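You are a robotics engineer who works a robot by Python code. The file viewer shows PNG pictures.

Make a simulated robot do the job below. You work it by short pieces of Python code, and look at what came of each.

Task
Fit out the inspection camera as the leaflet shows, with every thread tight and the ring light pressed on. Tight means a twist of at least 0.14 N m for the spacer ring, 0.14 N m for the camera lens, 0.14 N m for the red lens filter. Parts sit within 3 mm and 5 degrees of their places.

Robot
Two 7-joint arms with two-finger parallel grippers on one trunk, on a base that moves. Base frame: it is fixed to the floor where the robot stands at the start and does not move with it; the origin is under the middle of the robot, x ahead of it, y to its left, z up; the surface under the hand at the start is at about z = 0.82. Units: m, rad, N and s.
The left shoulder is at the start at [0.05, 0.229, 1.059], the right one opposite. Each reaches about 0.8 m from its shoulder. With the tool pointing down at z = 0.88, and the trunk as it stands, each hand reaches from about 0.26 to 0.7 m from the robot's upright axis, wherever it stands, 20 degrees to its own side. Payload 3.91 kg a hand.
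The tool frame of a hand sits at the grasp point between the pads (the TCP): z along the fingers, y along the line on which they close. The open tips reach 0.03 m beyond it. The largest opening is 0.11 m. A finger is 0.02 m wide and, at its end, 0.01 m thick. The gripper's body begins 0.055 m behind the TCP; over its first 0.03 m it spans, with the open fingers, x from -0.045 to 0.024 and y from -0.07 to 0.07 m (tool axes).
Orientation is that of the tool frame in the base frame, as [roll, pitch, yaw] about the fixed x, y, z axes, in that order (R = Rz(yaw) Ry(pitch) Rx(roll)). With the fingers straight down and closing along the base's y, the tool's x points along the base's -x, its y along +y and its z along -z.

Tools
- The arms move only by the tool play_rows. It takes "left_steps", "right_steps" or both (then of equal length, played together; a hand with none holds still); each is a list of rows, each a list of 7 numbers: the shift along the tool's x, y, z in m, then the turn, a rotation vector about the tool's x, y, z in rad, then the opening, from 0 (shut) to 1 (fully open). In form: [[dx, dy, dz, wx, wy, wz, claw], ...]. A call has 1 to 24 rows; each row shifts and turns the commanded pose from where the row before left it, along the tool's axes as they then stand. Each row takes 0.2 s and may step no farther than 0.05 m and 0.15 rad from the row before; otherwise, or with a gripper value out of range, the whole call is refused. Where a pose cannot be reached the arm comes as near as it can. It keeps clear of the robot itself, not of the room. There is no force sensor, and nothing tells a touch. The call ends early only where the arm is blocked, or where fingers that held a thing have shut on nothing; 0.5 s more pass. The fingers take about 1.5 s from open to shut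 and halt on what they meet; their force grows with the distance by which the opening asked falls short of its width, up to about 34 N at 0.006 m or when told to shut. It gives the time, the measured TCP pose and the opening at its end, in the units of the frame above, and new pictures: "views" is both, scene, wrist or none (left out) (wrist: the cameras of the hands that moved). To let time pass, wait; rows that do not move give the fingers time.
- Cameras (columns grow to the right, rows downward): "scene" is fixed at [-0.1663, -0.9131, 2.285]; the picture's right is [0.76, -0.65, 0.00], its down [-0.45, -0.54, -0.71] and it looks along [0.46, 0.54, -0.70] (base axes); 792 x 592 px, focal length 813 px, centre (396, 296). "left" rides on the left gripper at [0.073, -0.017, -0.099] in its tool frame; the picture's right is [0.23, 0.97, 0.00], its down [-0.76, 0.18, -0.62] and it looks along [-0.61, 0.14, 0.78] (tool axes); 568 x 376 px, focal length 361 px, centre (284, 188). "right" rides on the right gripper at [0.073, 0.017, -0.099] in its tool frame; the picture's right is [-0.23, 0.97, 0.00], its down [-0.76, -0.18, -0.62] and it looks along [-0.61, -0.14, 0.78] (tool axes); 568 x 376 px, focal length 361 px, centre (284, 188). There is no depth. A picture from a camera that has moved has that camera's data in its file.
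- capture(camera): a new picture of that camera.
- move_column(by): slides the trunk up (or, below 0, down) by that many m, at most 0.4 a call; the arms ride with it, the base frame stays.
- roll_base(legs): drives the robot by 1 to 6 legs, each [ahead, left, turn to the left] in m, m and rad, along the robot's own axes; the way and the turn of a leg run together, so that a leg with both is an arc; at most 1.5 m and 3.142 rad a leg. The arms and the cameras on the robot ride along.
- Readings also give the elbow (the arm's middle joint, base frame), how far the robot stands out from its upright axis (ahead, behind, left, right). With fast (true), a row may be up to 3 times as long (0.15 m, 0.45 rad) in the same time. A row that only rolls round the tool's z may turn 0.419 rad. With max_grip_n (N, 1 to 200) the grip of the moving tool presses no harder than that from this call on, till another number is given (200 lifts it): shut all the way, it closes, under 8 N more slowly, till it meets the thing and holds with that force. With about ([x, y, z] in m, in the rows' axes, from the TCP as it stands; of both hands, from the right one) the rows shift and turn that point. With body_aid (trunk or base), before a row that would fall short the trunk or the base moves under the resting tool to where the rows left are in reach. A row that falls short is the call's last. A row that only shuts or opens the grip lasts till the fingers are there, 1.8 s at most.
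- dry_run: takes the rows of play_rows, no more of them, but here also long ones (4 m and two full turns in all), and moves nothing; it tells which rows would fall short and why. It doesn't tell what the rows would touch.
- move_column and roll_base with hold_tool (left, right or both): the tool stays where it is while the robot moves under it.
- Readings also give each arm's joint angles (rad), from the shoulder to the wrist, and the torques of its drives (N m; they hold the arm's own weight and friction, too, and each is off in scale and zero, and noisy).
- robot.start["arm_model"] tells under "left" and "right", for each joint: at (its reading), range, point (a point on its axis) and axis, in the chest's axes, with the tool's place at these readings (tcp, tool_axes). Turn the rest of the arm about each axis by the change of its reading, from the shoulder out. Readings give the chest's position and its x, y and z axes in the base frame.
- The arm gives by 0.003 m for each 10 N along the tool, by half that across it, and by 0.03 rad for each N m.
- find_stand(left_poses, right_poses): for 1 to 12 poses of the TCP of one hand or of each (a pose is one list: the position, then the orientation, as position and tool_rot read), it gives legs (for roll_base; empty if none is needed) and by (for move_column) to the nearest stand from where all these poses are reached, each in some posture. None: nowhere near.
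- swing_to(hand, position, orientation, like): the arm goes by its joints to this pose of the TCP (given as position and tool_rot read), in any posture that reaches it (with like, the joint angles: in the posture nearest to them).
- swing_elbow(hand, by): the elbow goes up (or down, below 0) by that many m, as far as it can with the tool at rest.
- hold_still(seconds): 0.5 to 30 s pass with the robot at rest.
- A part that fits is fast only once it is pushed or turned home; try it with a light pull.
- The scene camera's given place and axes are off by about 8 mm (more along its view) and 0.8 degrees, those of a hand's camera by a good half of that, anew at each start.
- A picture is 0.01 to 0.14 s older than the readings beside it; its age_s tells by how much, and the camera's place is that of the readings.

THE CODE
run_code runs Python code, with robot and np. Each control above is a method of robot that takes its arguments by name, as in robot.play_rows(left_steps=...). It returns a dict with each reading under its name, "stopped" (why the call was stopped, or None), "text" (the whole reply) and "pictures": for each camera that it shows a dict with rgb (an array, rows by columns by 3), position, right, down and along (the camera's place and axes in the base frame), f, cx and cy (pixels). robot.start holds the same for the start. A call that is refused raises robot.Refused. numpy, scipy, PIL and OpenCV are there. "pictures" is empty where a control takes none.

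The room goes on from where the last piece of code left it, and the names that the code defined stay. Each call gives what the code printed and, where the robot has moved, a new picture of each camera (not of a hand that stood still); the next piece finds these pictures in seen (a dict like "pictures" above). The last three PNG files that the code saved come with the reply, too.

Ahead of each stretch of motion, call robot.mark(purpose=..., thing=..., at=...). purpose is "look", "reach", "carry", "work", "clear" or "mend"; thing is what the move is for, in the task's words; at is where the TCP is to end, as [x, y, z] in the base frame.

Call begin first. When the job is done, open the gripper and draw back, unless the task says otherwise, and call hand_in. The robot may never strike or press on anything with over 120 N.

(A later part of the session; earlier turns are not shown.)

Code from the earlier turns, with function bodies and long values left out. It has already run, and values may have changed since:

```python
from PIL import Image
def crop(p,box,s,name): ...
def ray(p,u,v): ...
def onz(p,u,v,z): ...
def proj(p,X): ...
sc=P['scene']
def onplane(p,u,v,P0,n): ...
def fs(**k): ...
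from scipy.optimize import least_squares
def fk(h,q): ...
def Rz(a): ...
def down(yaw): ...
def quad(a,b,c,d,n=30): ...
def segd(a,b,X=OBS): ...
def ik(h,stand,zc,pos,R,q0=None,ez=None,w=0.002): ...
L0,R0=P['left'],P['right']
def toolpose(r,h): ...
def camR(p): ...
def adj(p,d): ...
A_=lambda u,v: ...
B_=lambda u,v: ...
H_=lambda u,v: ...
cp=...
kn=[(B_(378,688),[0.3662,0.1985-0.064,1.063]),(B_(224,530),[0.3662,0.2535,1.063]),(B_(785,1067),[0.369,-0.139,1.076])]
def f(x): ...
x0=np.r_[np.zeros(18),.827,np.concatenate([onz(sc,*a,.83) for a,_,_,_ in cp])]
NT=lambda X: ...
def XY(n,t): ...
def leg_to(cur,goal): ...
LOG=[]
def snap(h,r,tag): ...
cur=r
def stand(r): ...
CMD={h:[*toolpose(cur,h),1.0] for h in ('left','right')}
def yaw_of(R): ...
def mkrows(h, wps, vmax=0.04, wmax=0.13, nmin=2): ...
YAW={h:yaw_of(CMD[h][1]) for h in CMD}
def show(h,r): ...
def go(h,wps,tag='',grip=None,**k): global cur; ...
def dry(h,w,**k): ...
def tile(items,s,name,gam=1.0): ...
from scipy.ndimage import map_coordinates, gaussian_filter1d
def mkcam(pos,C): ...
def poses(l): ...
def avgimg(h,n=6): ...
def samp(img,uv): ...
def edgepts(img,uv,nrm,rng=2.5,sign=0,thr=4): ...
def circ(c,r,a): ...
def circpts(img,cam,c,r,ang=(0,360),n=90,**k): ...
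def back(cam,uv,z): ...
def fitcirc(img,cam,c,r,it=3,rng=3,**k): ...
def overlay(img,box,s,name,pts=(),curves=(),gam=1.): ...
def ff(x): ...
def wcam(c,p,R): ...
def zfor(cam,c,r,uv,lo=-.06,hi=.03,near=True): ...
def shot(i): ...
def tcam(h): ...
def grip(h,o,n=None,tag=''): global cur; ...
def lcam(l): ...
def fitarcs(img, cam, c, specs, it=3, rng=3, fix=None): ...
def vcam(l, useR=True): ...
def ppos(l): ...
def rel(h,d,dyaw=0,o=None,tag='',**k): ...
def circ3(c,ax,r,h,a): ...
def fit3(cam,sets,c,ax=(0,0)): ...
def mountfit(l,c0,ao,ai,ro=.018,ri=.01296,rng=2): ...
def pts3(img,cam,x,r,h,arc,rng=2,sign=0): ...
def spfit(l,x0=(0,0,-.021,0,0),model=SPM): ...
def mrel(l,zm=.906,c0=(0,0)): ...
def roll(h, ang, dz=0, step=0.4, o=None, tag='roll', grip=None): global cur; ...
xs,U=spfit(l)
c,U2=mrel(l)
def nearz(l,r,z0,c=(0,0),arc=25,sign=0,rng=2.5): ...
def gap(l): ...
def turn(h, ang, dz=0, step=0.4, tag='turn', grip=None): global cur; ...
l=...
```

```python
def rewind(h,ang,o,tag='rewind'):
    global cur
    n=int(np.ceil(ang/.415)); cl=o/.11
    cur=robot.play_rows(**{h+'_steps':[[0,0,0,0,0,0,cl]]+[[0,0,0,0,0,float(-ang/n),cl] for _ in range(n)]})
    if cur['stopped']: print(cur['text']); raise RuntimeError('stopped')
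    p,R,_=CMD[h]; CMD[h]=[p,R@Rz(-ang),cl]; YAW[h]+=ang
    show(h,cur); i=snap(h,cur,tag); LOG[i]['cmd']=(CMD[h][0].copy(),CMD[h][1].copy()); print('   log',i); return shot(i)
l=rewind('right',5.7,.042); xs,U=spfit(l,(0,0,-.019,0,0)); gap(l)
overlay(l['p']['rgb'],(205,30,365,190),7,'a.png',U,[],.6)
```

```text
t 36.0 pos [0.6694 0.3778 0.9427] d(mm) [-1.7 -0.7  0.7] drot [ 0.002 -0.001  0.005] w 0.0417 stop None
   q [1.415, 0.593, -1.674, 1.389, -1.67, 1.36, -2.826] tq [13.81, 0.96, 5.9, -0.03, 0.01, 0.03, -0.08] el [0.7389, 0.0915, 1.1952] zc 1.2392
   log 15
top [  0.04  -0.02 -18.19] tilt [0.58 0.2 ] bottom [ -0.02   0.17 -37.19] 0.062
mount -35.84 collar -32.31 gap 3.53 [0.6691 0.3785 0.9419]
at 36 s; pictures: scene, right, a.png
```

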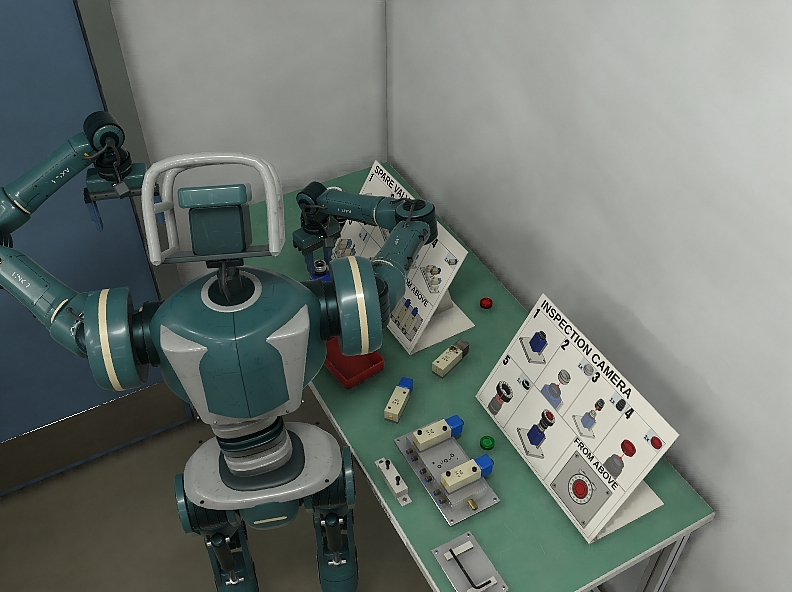

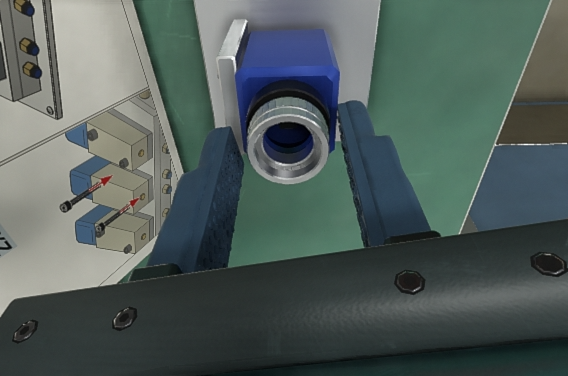

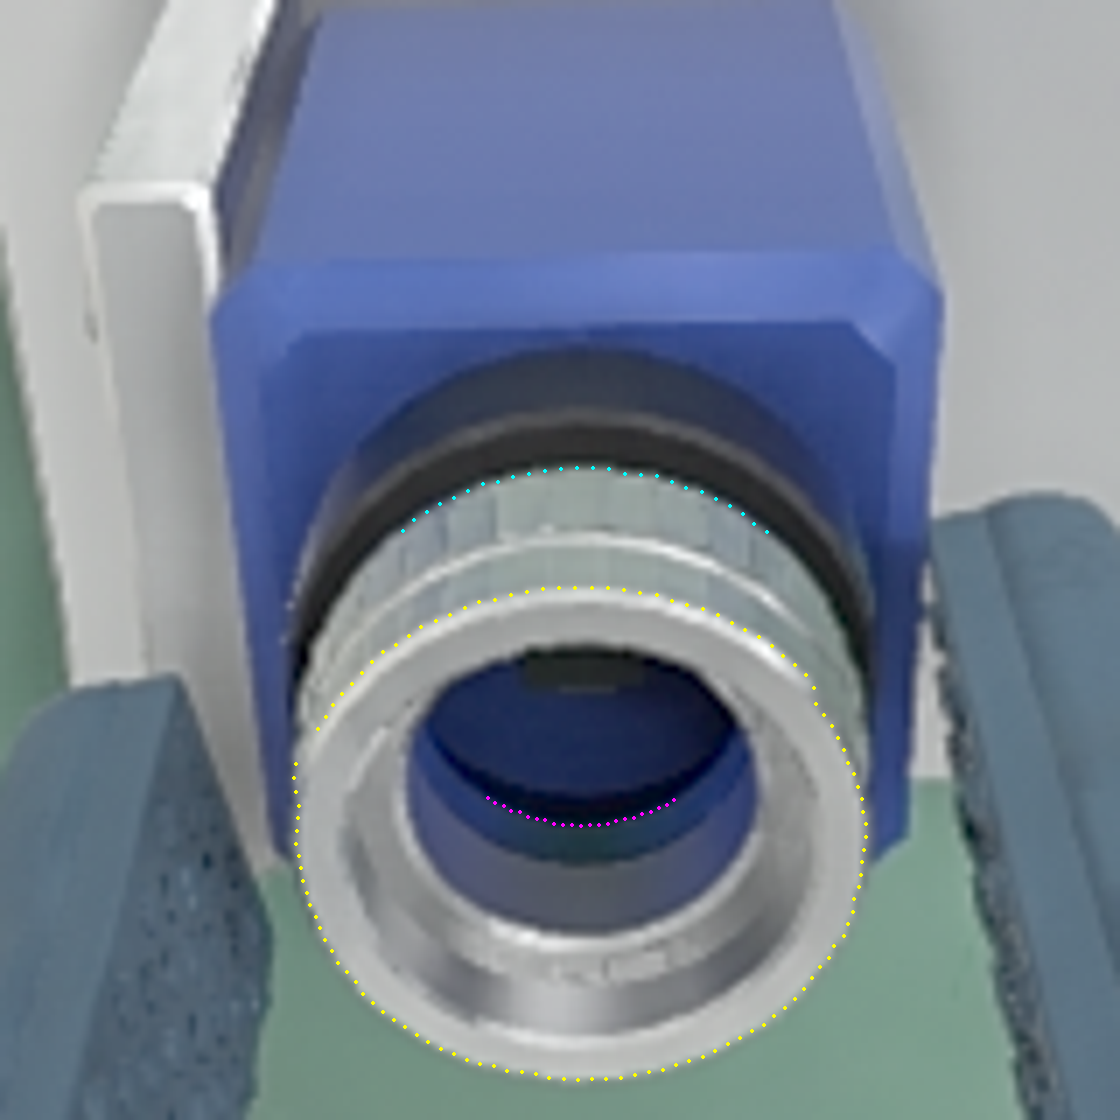

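```python
grip('right',0,12,'regrip')
for k in range(3):
    l=turn('right',1.9,dz=.22); gap(l)
    if abs(cur['right_joint torques'][6])>.15: break
tile([(LOG[-2]['p'],(225,50,355,190)),(LOG[-1]['p'],(225,50,355,190))],6,'a.png',.6)
```

```text
t 37.2 pos [0.6692 0.3777 0.9427] d(mm) [-1.9 -0.8  0.7] drot [ 0.002 -0.001  0.005] w 0.0311 stop None
   q [1.415, 0.593, -1.672, 1.391, -1.67, 1.36, -2.827] tq [14.1, 0.63, 5.43, -0.55, -0.12, 0.16, -0.03] el [0.7389, 0.0915, 1.1952] zc 1.2392
   log 16
t 38.8 pos [0.6695 0.3773 0.9425] d(mm) [-1.6 -1.2  0.7] drot [-0.004 -0.001 -0.001] w 0.0311 stop None
   q [1.365, 0.593, -1.593, 1.386, -1.717, 1.407, -0.93] tq [13.92, 0.71, 5.77, -0.11, -0.17, 0.03, -0.07] el [0.7363, 0.0884, 1.1833] zc 1.2392
   log 17
mount -35.20 collar nan gap nan [0.6693 0.3779 0.9416]
t 40.5 pos [0.6685 0.3773 0.9418] d(mm) [-2.6 -1.2  0.2] drot [-0.002 -0.001 -0.001] w 0.0309 stop None
   q [1.323, 0.595, -1.529, 1.389, -1.759, 1.438, 0.967] tq [15.01, 0.94, 6.0, -0.96, -0.52, -0.17, 0.02] el [0.7335, 0.0865, 1.1741] zc 1.2391
   log 18
mount -35.10 collar -32.17 gap 2.92 [0.6689 0.378  0.9413]
t 42.3 pos [0.6691 0.3784 0.942 ] d(mm) [-2.  -0.1  0.7] drot [-0.003 -0.002 -0.003] w 0.0308 stop None
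   q [1.264, 0.59, -1.431, 1.388, -1.82, 1.492, 2.855] tq [14.54, 1.9, 6.28, 0.25, -0.39, -0.01, 0.01] el [0.7337, 0.0865, 1.1586] zc 1.2374
   log 19
mount -34.85 collar nan gap nan [0.6691 0.3787 0.9415]
at 42 s; pictures: scene, right, a.png
```

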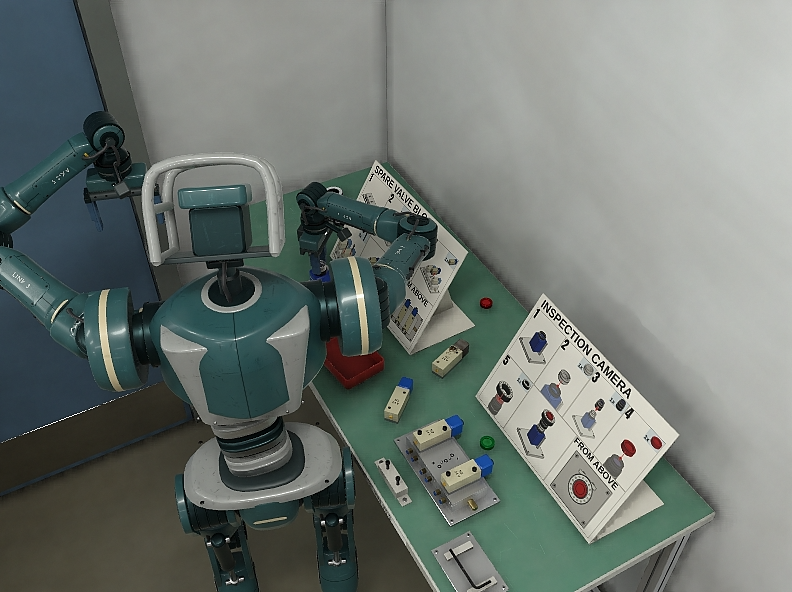

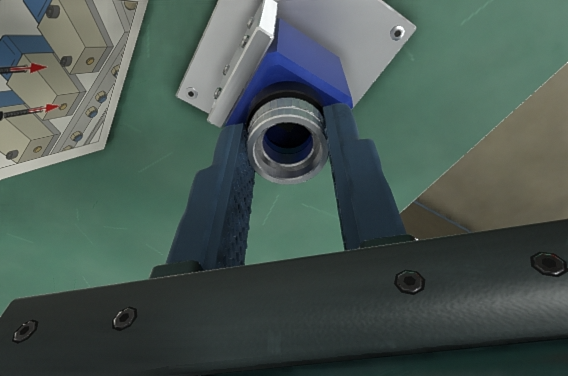

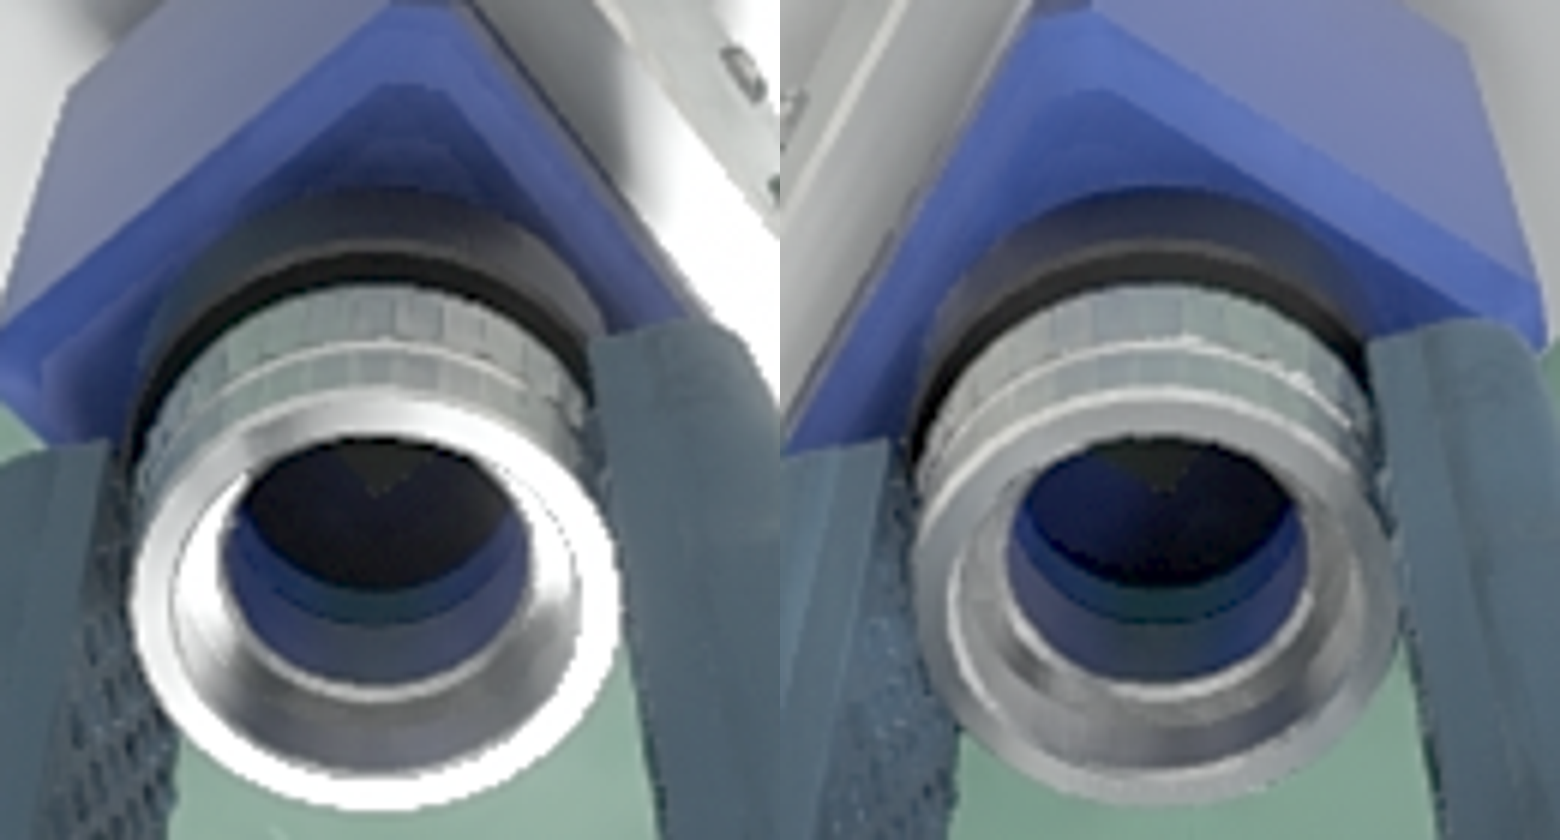

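```python
def gap(l):
    a=nearz(l,.018,.906-ppos(l)[2],sign=-1); b=nearz(l,.016,-.0322,sign=-1); print('mount %.2f collar %.2f gap %.2f'%(a*1e3,b*1e3,(b-a)*1e3),ppos(l)); return (b-a)*1e3
gap(LOG[19])
tq=lambda h:cur[h+'_joint torques'][6]
for s_ in range(2):
    gap(rewind('right',5.7,.042)); grip('right',0,12,'regrip')
    if s_==0:
        gap(turn('right',5.7,dz=.5))
    else:
        for k in range(2):
            gap(turn('right',2.85,dz=.3))
            if abs(tq('right'))>.15: break
    if abs(tq('right'))>.15: break
tile([(LOG[-2]['p'],(225,50,355,190)),(LOG[-1]['p'],(225,50,355,190))],6,'a.png',.6)
```

```text
mount -34.85 collar -31.98 gap 2.88 [0.6691 0.3787 0.9415]
t 46.0 pos [0.6692 0.3785 0.9415] d(mm) [-1.9 -0.   0.2] drot [-0.003 -0.001  0.002] w 0.0416 stop None
   q [1.407, 0.59, -1.663, 1.384, -1.676, 1.367, -2.827] tq [14.25, 0.82, 5.8, -0.4, 0.01, 0.09, -0.1] el [0.7382, 0.0923, 1.1934] zc 1.238
   log 20
mount -34.34 collar -31.47 gap 2.86 [0.669  0.3788 0.9407]
t 47.1 pos [0.6693 0.3785 0.9415] d(mm) [-1.8 -0.   0.2] drot [-0.003  0.001  0.004] w 0.0312 stop None
   q [1.407, 0.592, -1.663, 1.384, -1.676, 1.367, -2.829] tq [14.13, 0.62, 5.85, -0.42, -0.02, 0.16, -0.02] el [0.7382, 0.0923, 1.1934] zc 1.238
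   log 21
t 50.5 pos [0.6697 0.3781 0.9394] d(mm) [-1.4 -0.4 -1.4] drot [-0.006  0.001  0.003] w 0.0311 stop None
   q [1.251, 0.585, -1.419, 1.379, -1.826, 1.496, 2.845] tq [14.95, 0.88, 6.36, -0.32, -0.52, -0.24, 0.03] el [0.732, 0.0874, 1.158] zc 1.2382
   log 22
mount -33.37 collar -31.20 gap 2.18 [0.6696 0.3783 0.9394]
t 54.2 pos [0.6699 0.3785 0.9411] d(mm) [-1.2 -0.   0.3] drot [0.003 0.005 0.008] w 0.0421 stop None
   q [1.41, 0.595, -1.669, 1.388, -1.67, 1.354, -2.836] tq [13.87, 0.21, 5.54, -0.56, -0.09, 0.1, 0.0] el [0.7387, 0.0921, 1.194] zc 1.2381
   log 23
mount -34.62 collar -32.38 gap 2.24 [0.6698 0.3785 0.94  ]
t 55.4 pos [0.6696 0.3782 0.9408] d(mm) [-1.5 -0.3 -0. ] drot [-0.002 -0.001  0.001] w 0.0316 stop None
   q [1.412, 0.59, -1.67, 1.386, -1.674, 1.361, -2.824] tq [14.45, 0.52, 5.32, -0.64, -0.14, 0.19, -0.06] el [0.7388, 0.0947, 1.1973] zc 1.2381
   log 24
t 57.5 pos [0.6698 0.3778 0.9396] d(mm) [-1.3 -0.7 -0.9] drot [-0.003 -0.003 -0.001] w 0.0315 stop None
   q [1.353, 0.593, -1.576, 1.386, -1.731, 1.414, 0.021] tq [14.74, 1.15, 6.51, -0.55, -0.47, -0.4, 0.0] el [0.7369, 0.0882, 1.1804] zc 1.2377
   log 25
mount -34.04 collar -32.14 gap 1.90 [0.6696 0.378  0.9395]
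t 59.5 pos [0.6692 0.3778 0.9396] d(mm) [-1.9 -0.7 -0.6] drot [-0.003  0.004 -0.003] w 0.0315 stop None
   q [1.257, 0.588, -1.424, 1.384, -1.82, 1.492, 2.852] tq [14.74, 1.83, 6.76, -0.1, -0.47, -0.42, 0.04] el [0.7373, 0.0844, 1.1611] zc 1.2383
   log 26
mount -33.34 collar -31.82 gap 1.52 [0.6693 0.3786 0.9394]
at 59 s; pictures: scene, a.png
```

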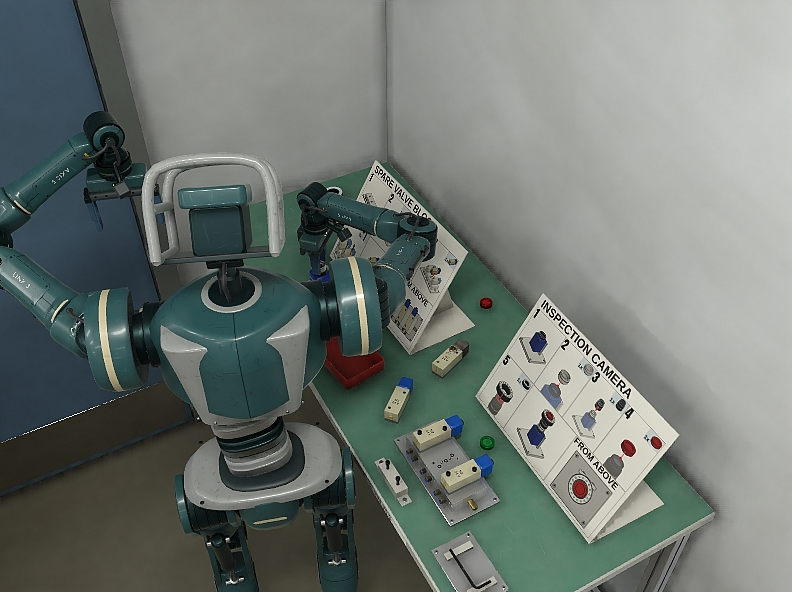

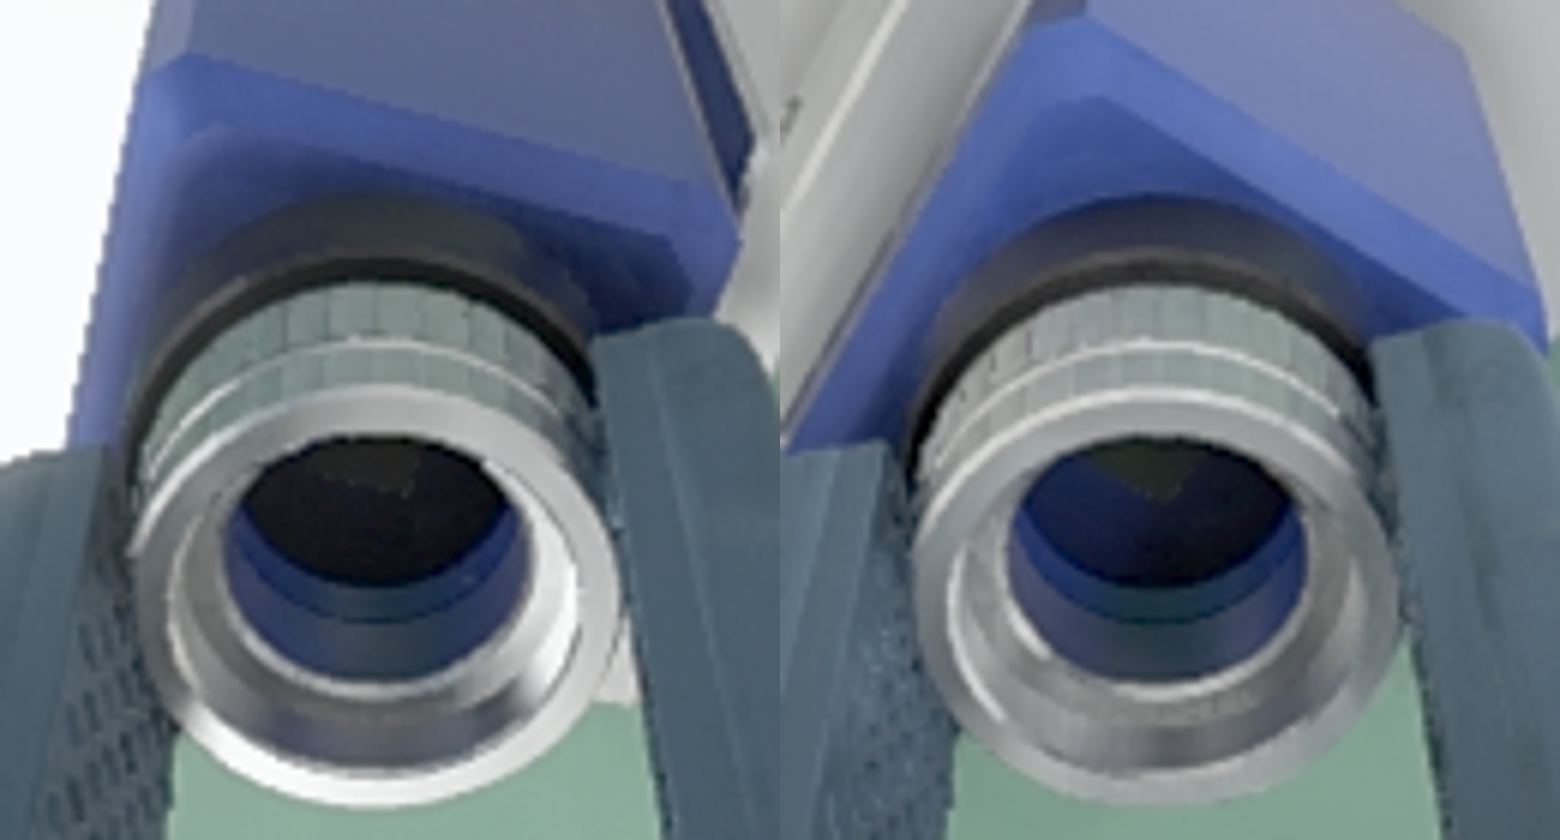

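```python
done=False
for s_ in range(2):
    gap(rewind('right',5.7,.042)); grip('right',0,12,'regrip')
    for k in range(3):
        gap(turn('right',1.9,dz=.2))
        if abs(tq('right'))>.11: done=True; break
    if done: break
tile([(LOG[-2]['p'],(225,50,355,190)),(LOG[-1]['p'],(225,50,355,190))],6,'a.png',.6)
```

```text
t 63.3 pos [0.6692 0.3778 0.9399] d(mm) [-1.9 -0.7 -0.3] drot [-0.004  0.001  0.006] w 0.0422 stop None
   q [1.403, 0.592, -1.658, 1.386, -1.679, 1.368, -2.829] tq [14.44, 1.15, 5.85, -0.18, -0.04, 0.18, -0.01] el [0.7378, 0.0928, 1.1925] zc 1.238
   log 27
mount -33.42 collar -31.90 gap 1.51 [0.6694 0.3785 0.9396]
t 64.5 pos [0.6693 0.3778 0.94  ] d(mm) [-1.8 -0.7 -0.2] drot [-0.005 -0.     0.006] w 0.0317 stop None
   q [1.403, 0.592, -1.658, 1.386, -1.679, 1.368, -2.829] tq [14.29, 0.8, 5.42, -0.47, -0.07, 0.19, -0.09] el [0.7378, 0.0928, 1.1925] zc 1.238
   log 28
t 66.2 pos [0.6695 0.3774 0.9396] d(mm) [-1.6 -1.1 -0.4] drot [-0.001 -0.002  0.002] w 0.0315 stop None
   q [1.367, 0.592, -1.602, 1.384, -1.717, 1.398, -0.93] tq [14.97, 0.25, 5.58, 0.28, 0.1, -0.27, -0.08] el [0.7386, 0.0903, 1.1853] zc 1.2389
   log 29
mount -32.95 collar -31.70 gap 1.25 [0.6694 0.3786 0.94  ]
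t 67.7 pos [0.671  0.3787 0.9393] d(mm) [-0.1  0.2 -0.5] drot [-0.001 -0.     0.007] w 0.0313 stop None
   q [1.328, 0.595, -1.539, 1.386, -1.754, 1.428, 0.956] tq [13.7, 1.31, 5.44, 0.19, -0.06, 0.07, 0.1] el [0.7375, 0.0875, 1.178] zc 1.2383
   log 30
mount nan collar nan gap nan [0.6698 0.3789 0.9393]
t 69.4 pos [0.6698 0.3779 0.9391] d(mm) [-1.3 -0.6 -0.5] drot [-0.003  0.001  0.   ] w 0.0316 stop None
   q [1.262, 0.588, -1.436, 1.382, -1.817, 1.487, 2.85] tq [13.63, 1.06, 5.88, 0.6, -0.14, 0.11, 0.06] el [0.7353, 0.0855, 1.1566] zc 1.2387
   log 31
mount -32.10 collar -30.99 gap 1.11 [0.6696 0.3778 0.9389]
t 73.5 pos [0.6703 0.3783 0.9395] d(mm) [-0.8 -0.2 -0.1] drot [0.002 0.002 0.013] w 0.0417 stop None
   q [1.412, 0.592, -1.676, 1.384, -1.67, 1.353, -2.838] tq [14.51, 1.04, 5.38, -0.1, -0.09, 0.05, -0.06] el [0.7394, 0.0923, 1.1953] zc 1.2393
   log 32
mount -33.51 collar -32.36 gap 1.15 [0.6697 0.379  0.9392]
t 74.8 pos [0.6688 0.38   0.9396] d(mm) [-2.3  1.5 -0. ] drot [0.002 0.001 0.003] w 0.0315 stop None
   q [1.412, 0.592, -1.676, 1.386, -1.67, 1.354, -2.829] tq [14.24, 1.03, 5.49, -0.34, -0.11, 0.17, -0.05] el [0.7394, 0.0923, 1.1953] zc 1.2393
   log 33
t 76.4 pos [0.6697 0.378  0.9385] d(mm) [-1.4 -0.5 -0.9] drot [-0.003 -0.002  0.006] w 0.0314 stop None
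   q [1.381, 0.593, -1.625, 1.386, -1.702, 1.384, -0.935] tq [13.75, 1.54, 6.02, -0.31, -0.08, 0.01, 0.07] el [0.7392, 0.0906, 1.1882] zc 1.2389
   log 34
mount -31.88 collar -30.77 gap 1.12 [0.6693 0.3786 0.939 ]
t 78.3 pos [0.67   0.379  0.9378] d(mm) [-1.1  0.5 -1.4] drot [ 0.001 -0.     0.001] w 0.0308 stop None
   q [1.339, 0.595, -1.559, 1.386, -1.744, 1.417, 0.963] tq [13.51, 1.08, 5.29, 0.69, 0.29, 0.4, -0.03] el [0.7391, 0.0876, 1.1752] zc 1.2373
   log 35
mount nan collar -33.91 gap nan [0.6704 0.3796 0.9381]
t 79.9 pos [0.6691 0.3784 0.9398] d(mm) [-2.  -0.1  0.8] drot [-0.002 -0.001  0.006] w 0.0318 stop None
   q [1.258, 0.59, -1.433, 1.386, -1.82, 1.485, 2.847] tq [13.86, 1.43, 5.81, 0.53, 0.01, 0.04, 0.13] el [0.733, 0.0865, 1.1592] zc 1.2374
   log 36
mount -31.27 collar -30.15 gap 1.12 [0.6695 0.3786 0.9383]
at 80 s; pictures: scene, a.png
```

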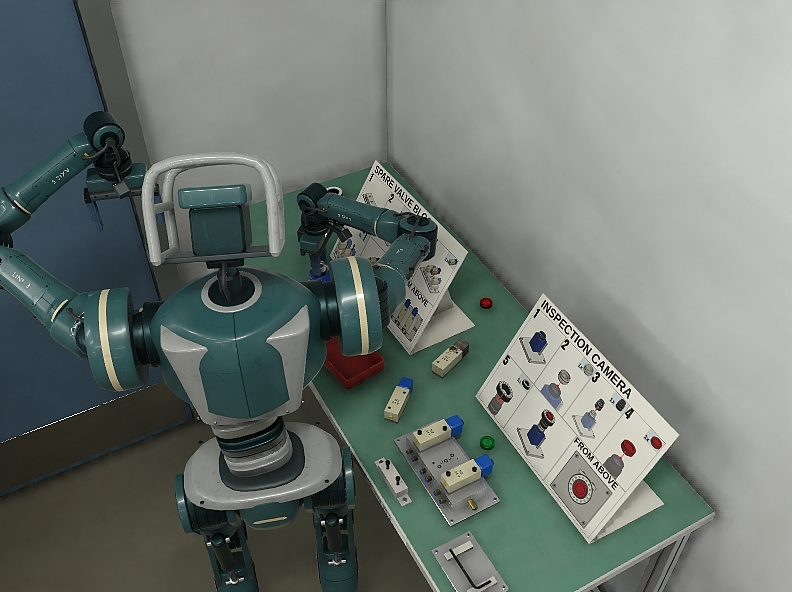

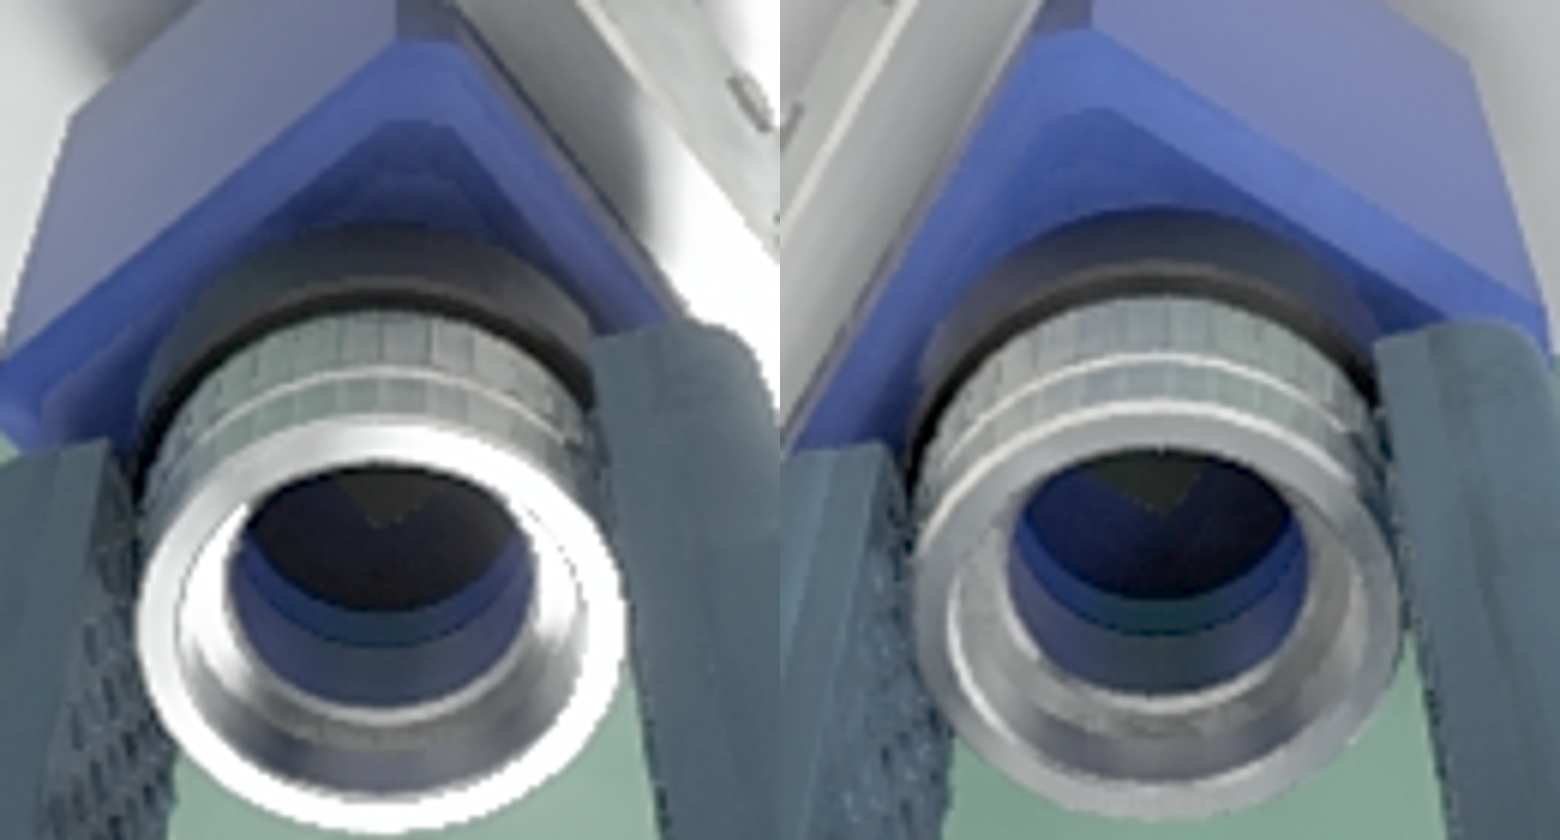

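```python
print('zero',np.mean([l['r']['right_joint torques'][6] for l in LOG[:29] if l['tag'] not in('turn','roll')]),np.std([l['r']['right_joint torques'][6] for l in LOG[:29] if l['tag'] not in('turn','roll')]))
grip('right',0,24,'firm')
l=roll('right',0.12,step=.06); gap(l)
def tqavg(h,n=3):
    global cur
    v=[tq(h)]
    for _ in range(n): cur=robot.hold_still(seconds=.5); v.append(tq(h))
    print('tq',v,np.mean(v))
tqavg('right',2)
tile([(LOG[-3]['p'],(225,50,355,190)),(LOG[-1]['p'],(225,50,355,190))],6,'a.png',.6)
```

```text
zero -0.03950000000000001 0.0348532638356869
t 80.4 pos [0.6691 0.3784 0.9398] d(mm) [-2.  -0.1  0.8] drot [-0.002 -0.001  0.006] w 0.0315 stop None
   q [1.258, 0.59, -1.433, 1.386, -1.82, 1.485, 2.847] tq [14.15, 1.25, 5.54, 0.41, -0.07, 0.14, -0.03] el [0.7333, 0.0865, 1.1606] zc 1.2374
   log 37
t 81.1 pos [0.6691 0.3784 0.9399] d(mm) [-2.  -0.1  0.9] drot [-0.003  0.001  0.007] w 0.0314 stop None
   q [1.253, 0.59, -1.422, 1.386, -1.826, 1.491, 2.964] tq [13.85, 0.83, 5.89, 0.31, -0.11, 0.22, 0.06] el [0.7327, 0.0852, 1.1568] zc 1.2374
   log 38
mount -31.11 collar -30.06 gap 1.05 [0.6698 0.3786 0.9385]
tq [0.06, 0.01, 0.0] 0.02333333333333333
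at 82 s; pictures: scene, right, a.png
```

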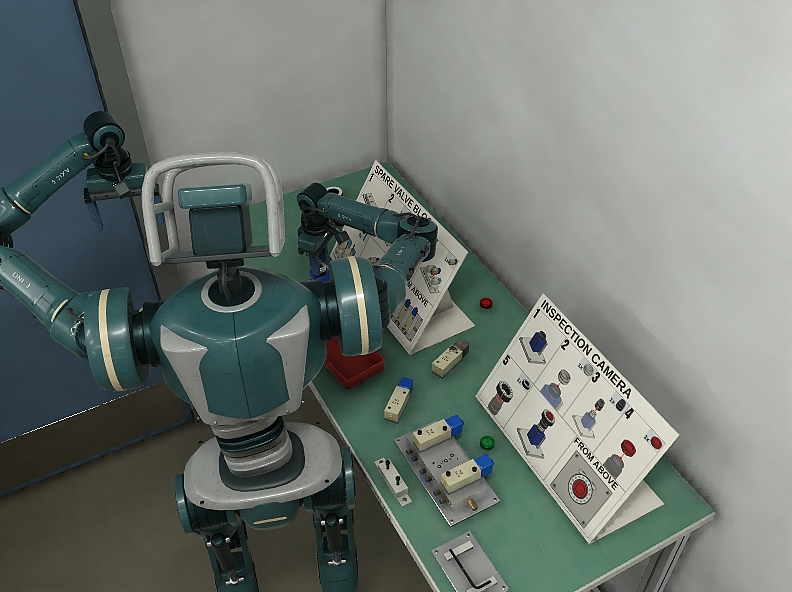

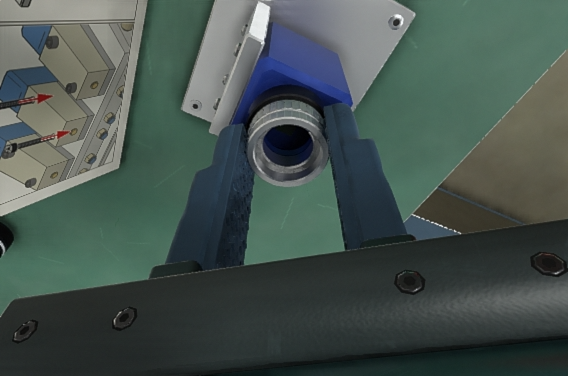

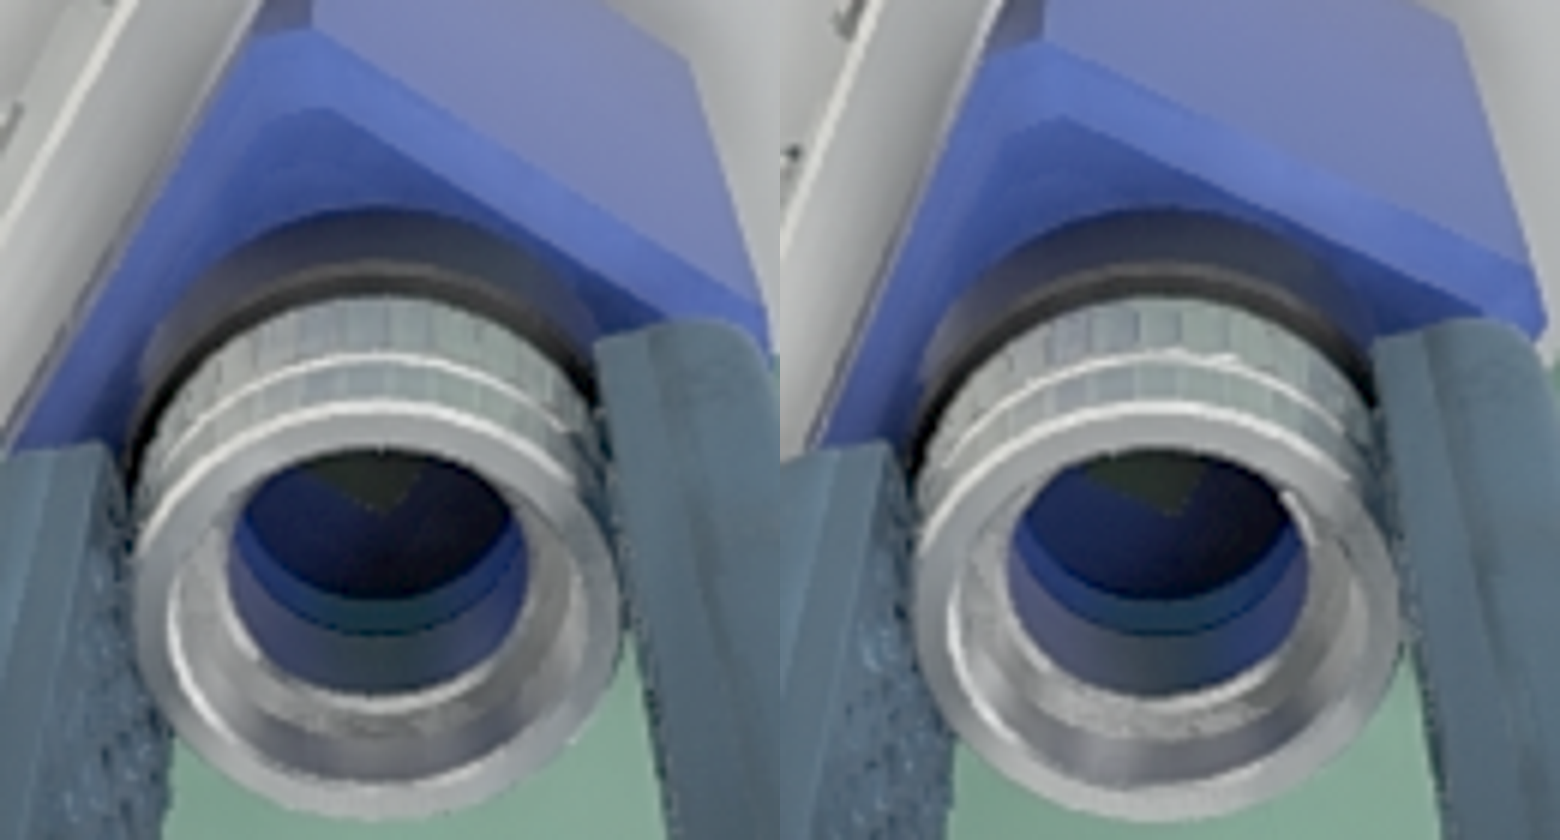

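```python
def strip(l,c,r,hs,half=45,n=361):
    cam=vcam(l); a0=np.arctan2(cam['position'][1]-c[1],cam['position'][0]-c[0]); a=a0+np.radians(np.linspace(-half,half,n))
    return a,np.stack([samp(l['p']['rgb'],proj(cam,circ(np.array(c)+[0,0,h],r,a))) for h in hs])
import io,contextlib
rows=[]
for i in list(range(26,39)):
    l=LOG[i]
    cam=vcam(l); best=None
    for z0 in (-.0185,-.016,-.014):
        c,r_,uv,e=fitcirc(l['p']['rgb'],cam,[0,0,z0],.01591,sign=-1,rng=3)
        if best is None or len(uv)>best[0]: best=(len(uv),c,r_)
    _,c,r_=best; c=cam['position']+(c-cam['position'])*.01591/r_
    a,s=strip(l,c,.016,np.linspace(-.0085,-.0125,8),half=36)
    g=s.mean((0,2)); d=np.abs(gaussian_filter1d(g,2,order=1)-gaussian_filter1d(g,20,order=1)); d-=d.mean(); wv=np.hanning(len(d))
    Ns=np.arange(30,70); F=[(d*wv*np.exp(-1j*N*a)).sum() for N in Ns]; k=np.argmax(np.abs(F)); F48=F[18]
    print(i,l['tag'],(c*1e3).round(1),'N',Ns[k],'amp %.1f'%abs(F48),'phase deg %.2f'%(np.degrees(-np.angle(F48)/48)%7.5),'tq',l['r']['right_joint torques'][6])
    a,s=strip(l,c,.016,np.linspace(-.001,-.0135,40),half=45,n=900); rows.append(s)
Image.fromarray((255*(np.vstack(rows)/255)**.7).astype(np.uint8)).save('a.png')
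```

```text
26 turn [  0.1   0.1 -18.2] N 35 amp 1.2 phase deg 3.45 tq 0.04
27 rewind [  0.3  -0.1 -18.2] N 34 amp 8.9 phase deg 4.11 tq -0.01
28 regrip [  0.2  -0.1 -18.2] N 34 amp 12.0 phase deg 5.15 tq -0.09
29 turn [  0.7  -0.7 -19.8] N 33 amp 3.1 phase deg 7.47 tq -0.08
30 turn [ -1.8  -1.8 -19.6] N 35 amp 10.7 phase deg 5.45 tq 0.1
31 turn [  0.1   0.3 -17.7] N 36 amp 9.3 phase deg 5.20 tq 0.06
32 rewind [ -0.2  -0.2 -17.9] N 34 amp 6.7 phase deg 7.20 tq -0.06
33 regrip [  0.2  -0.3 -18.1] N 34 amp 0.8 phase deg 4.07 tq -0.05
34 turn [  0.9  -0.7 -19.2] N 33 amp 13.4 phase deg 3.05 tq 0.07
35 turn [ -2.   -1.9 -18.8] N 34 amp 7.9 phase deg 3.74 tq -0.03
36 turn [ -0.    1.  -18.3] N 35 amp 7.0 phase deg 1.58 tq 0.13
37 firm [ -0.    1.1 -18.3] N 34 amp 10.8 phase deg 2.30 tq -0.03
38 roll [  0.    0.5 -17.2] N 35 amp 13.3 phase deg 1.75 tq 0.06
at 82 s; pictures: a.png
```

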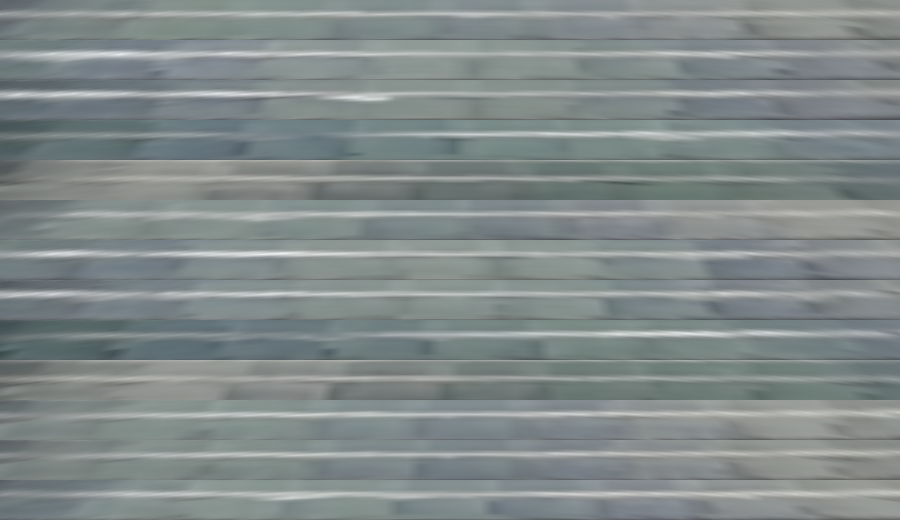

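```python
def wrench(h,l,l0):
    p,R,pts,axs=fk(h,l['q']); B=np.array(l['r']['chest axes']).T
    J=np.array([np.r_[B@np.cross(a,p-pt),B@a] for pt,a in zip(pts,axs)]); d=np.array(l['r'][h+'_joint torques'])-l0['r'][h+'_joint torques']
    w=1/np.array([.3,.3,.25,.25,.07,.07,.04]); F=np.linalg.lstsq(J[:4,:3]*w[:4,None],d[:4]*w[:4],rcond=None)[0]; return F.round(1)
print('push at mouth',wrench('right',LOG[11],LOG[10]))
l0=LOG[-1]
l=rel('right',[0,0,4.5],tag='pull',vmax=.005); print('pull',wrench('right',l,l0))
def gap2(l,z0):
    b=nearz(l,.016,z0,sign=-1,rng=3.5); a=nearz(l,.018,b-.0012,sign=-1,rng=2); print('mount %.2f collar %.2f gap %.2f'%(a*1e3,b*1e3,(b-a)*1e3),ppos(l))
gap2(l,-.031)
```

```text
push at mouth [ 0.4  5.6 -9.3]
t 82.7 pos [0.6692 0.3785 0.9399] d(mm) [-1.9 -0.  -3.6] drot [-0.005  0.003  0.005] w 0.0312 stop None
   q [1.255, 0.588, -1.422, 1.384, -1.824, 1.494, 2.964] tq [18.92, 2.07, 8.43, 0.44, -0.44, 0.23, -0.03] el [0.7327, 0.0852, 1.1568] zc 1.2372
   log 39
pull [ 2.1 -1.7 10.4]
mount -31.33 collar -30.17 gap 1.15 [0.6698 0.3787 0.9389]
at 83 s; pictures: scene
```

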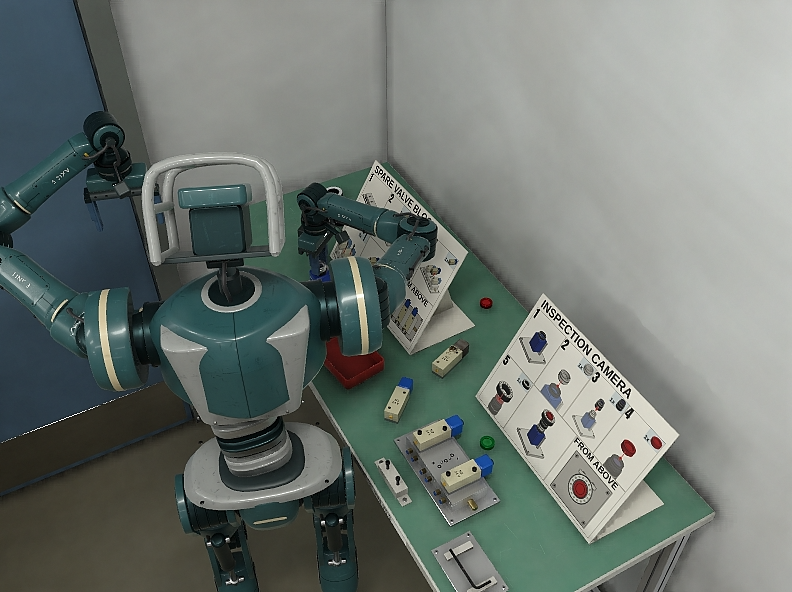

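```python
def bcam(l): 
    c=vcam(l); c['position']=c['position']+ppos(l); return c
for z in (.828,.831,.834):
    for i,uv0 in ((3,(347.3,38.5)),(6,(428,200))):
        cam=bcam(LOG[i]); c,rs,U,e=fitarcs(LOG[i]['p']['rgb'],cam,back(cam,uv0,z)[0],[(.016,0,[(-180,180)],0)],rng=3); print(i,c,rs,e)
overlay(LOG[6]['p']['rgb'],(380,145,480,245),10,'a.png',U,[],.6)
c_,_,_,_=fitarcs(LOG[6]['p']['rgb'],cam,back(cam,uv0,.831)[0],[(.016,0,[(-180,180)],0)],rng=3)
kn2=[((502.3,318.3),[0.9497,0.0012,0.8375]),((320,269.7),[0.6695,0.3785,0.906]),((486.2,302.3),c_)]
def f2(x): 
    s=adj(sc,x[:6]); return np.r_[f_(x),np.concatenate([(proj(s,X)-a)/.4 for a,X in kn2])]
def f_(x):
    s=adj(sc,x[:6]); c={'left':adj(L0,x[6:12]),'right':adj(R0,x[12:18])}; X=x[19:].reshape(-1,3)
    r=[x[:3]/.01,x[3:6]/.012,x[6:9]/.004,x[9:12]/.007,x[12:15]/.003,x[15:18]/.005,[(x[18]-.8245)/.002]]
    for (a,h,b,fl),Xi in zip(cp,X):
        r+= [(proj(s,Xi)-a)/.5,(proj(c[h],Xi)-b)/.7]
        if fl: r.append([(Xi[2]-x[18])/.0015])
    for a,Xi in kn: r.append((proj(s,Xi)-a)/1.5)
    return np.concatenate(r)
so=least_squares(f2,x0); s2=adj(sc,so.x[:6]); print(so.cost,so.x[:19]); ZT=.8185
vbl=onz(s2,329.5,256,ZT); vbr=onz(s2,410.5,354.5,ZT); e=(vbl-vbr)/np.linalg.norm(vbl-vbr)
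vtr=onplane(s2,468,252,vbr,e); vtl=onplane(s2,375.5,160,vbl,e)
ibl=onz(s2,475.5,396,ZT); ibr=onz(s2,589.5,544,ZT); e2=(ibl-ibr)/np.linalg.norm(ibl-ibr)
itl=onplane(s2,543,293,ibl,e2); itr=onplane(s2,679.4,434.6,ibr,e2)
for X in (vbl,vbr,vtr,vtl,itl): print(X,NT(X))
OBS=np.vstack([quad(vbl,vbr,vtr,vtl,50),quad(ibl,ibr,itr,itl,50)])
print('vbl by hand cam',back(bcam(LOG[2]),(305.8,158),ZT),back(bcam(LOG[7]),(212.8,160.5),ZT))
def handclr(p,yaw):
    R=down(yaw); pts={'cam':([.083,.019,-.112],.026),'b1':([.024,.07,-.07],.015),'b2':([-.024,.07,-.07],.015),'b3':([.024,-.07,-.07],.015),'b4':([-.024,-.07,-.07],.015),'wr':([0,0,-.19],.065)}
    return {k:round(float(np.linalg.norm(OBS-(p+R@np.array(v)),axis=1).min()-r),3) for k,(v,r) in pts.items()}
for p in ([.958,.03,1.0],[.958,.03,.96],[.96,.045,.93],[.963,.072,.93],[.963,.072,.90],[.963,.072,.85]): print(p,handclr(np.array(p),.55))
```

```text
3 [0.9644 0.072  0.828 ] [0.0162] 0.17120934406700955
6 [0.9667 0.074  0.828 ] [0.0166] 0.07469378441441431
3 [0.9637 0.0714 0.831 ] [0.0161] 0.16986983708761755
6 [0.9646 0.0718 0.831 ] [0.0162] 0.07295154408003095
3 [0.9629 0.0707 0.834 ] [0.016] 0.1685666779655086
6 [0.9625 0.0696 0.834 ] [0.0158] 0.07079943596172665
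9.811774246522438 [ 0.0038  0.0003 -0.0018  0.0135 -0.0028  0.004  -0.0019 -0.0036  0.0013  0.0054 -0.0032  0.0006 -0.001   0.0017 -0.0018  0.0002 -0.0015 -0.0052  0.8235]
[0.7759 0.4883 0.8185] [0.67  0.626]
[0.7076 0.0711 0.8185] [0.681 0.204]
[0.8563 0.0467 1.0782] [0.832 0.208]
[0.926  0.4638 1.0789] [0.822 0.63 ]
[ 0.885  -0.1549  1.0786] [0.898 0.015]
vbl by hand cam [[0.771  0.4836 0.8185]] [[0.7735 0.4816 0.8185]]
[0.958, 0.03, 1.0] {'cam': 0.033, 'b1': 0.025, 'b2': 0.061, 'b3': 0.129, 'b4': 0.156, 'wr': 0.087}
[0.958, 0.03, 0.96] {'cam': 0.023, 'b1': 0.043, 'b2': 0.074, 'b3': 0.136, 'b4': 0.163, 'wr': 0.061}
[0.96, 0.045, 0.93] {'cam': 0.023, 'b1': 0.058, 'b2': 0.089, 'b3': 0.146, 'b4': 0.17, 'wr': 0.046}
[0.963, 0.072, 0.93] {'cam': 0.015, 'b1': 0.056, 'b2': 0.088, 'b3': 0.138, 'b4': 0.168, 'wr': 0.044}
[0.963, 0.072, 0.9] {'cam': 0.03, 'b1': 0.071, 'b2': 0.103, 'b3': 0.153, 'b4': 0.182, 'wr': 0.037}
[0.963, 0.072, 0.85] {'cam': 0.055, 'b1': 0.097, 'b2': 0.128, 'b3': 0.178, 'b4': 0.207, 'wr': 0.043}
at 83 s; pictures: a.png
```

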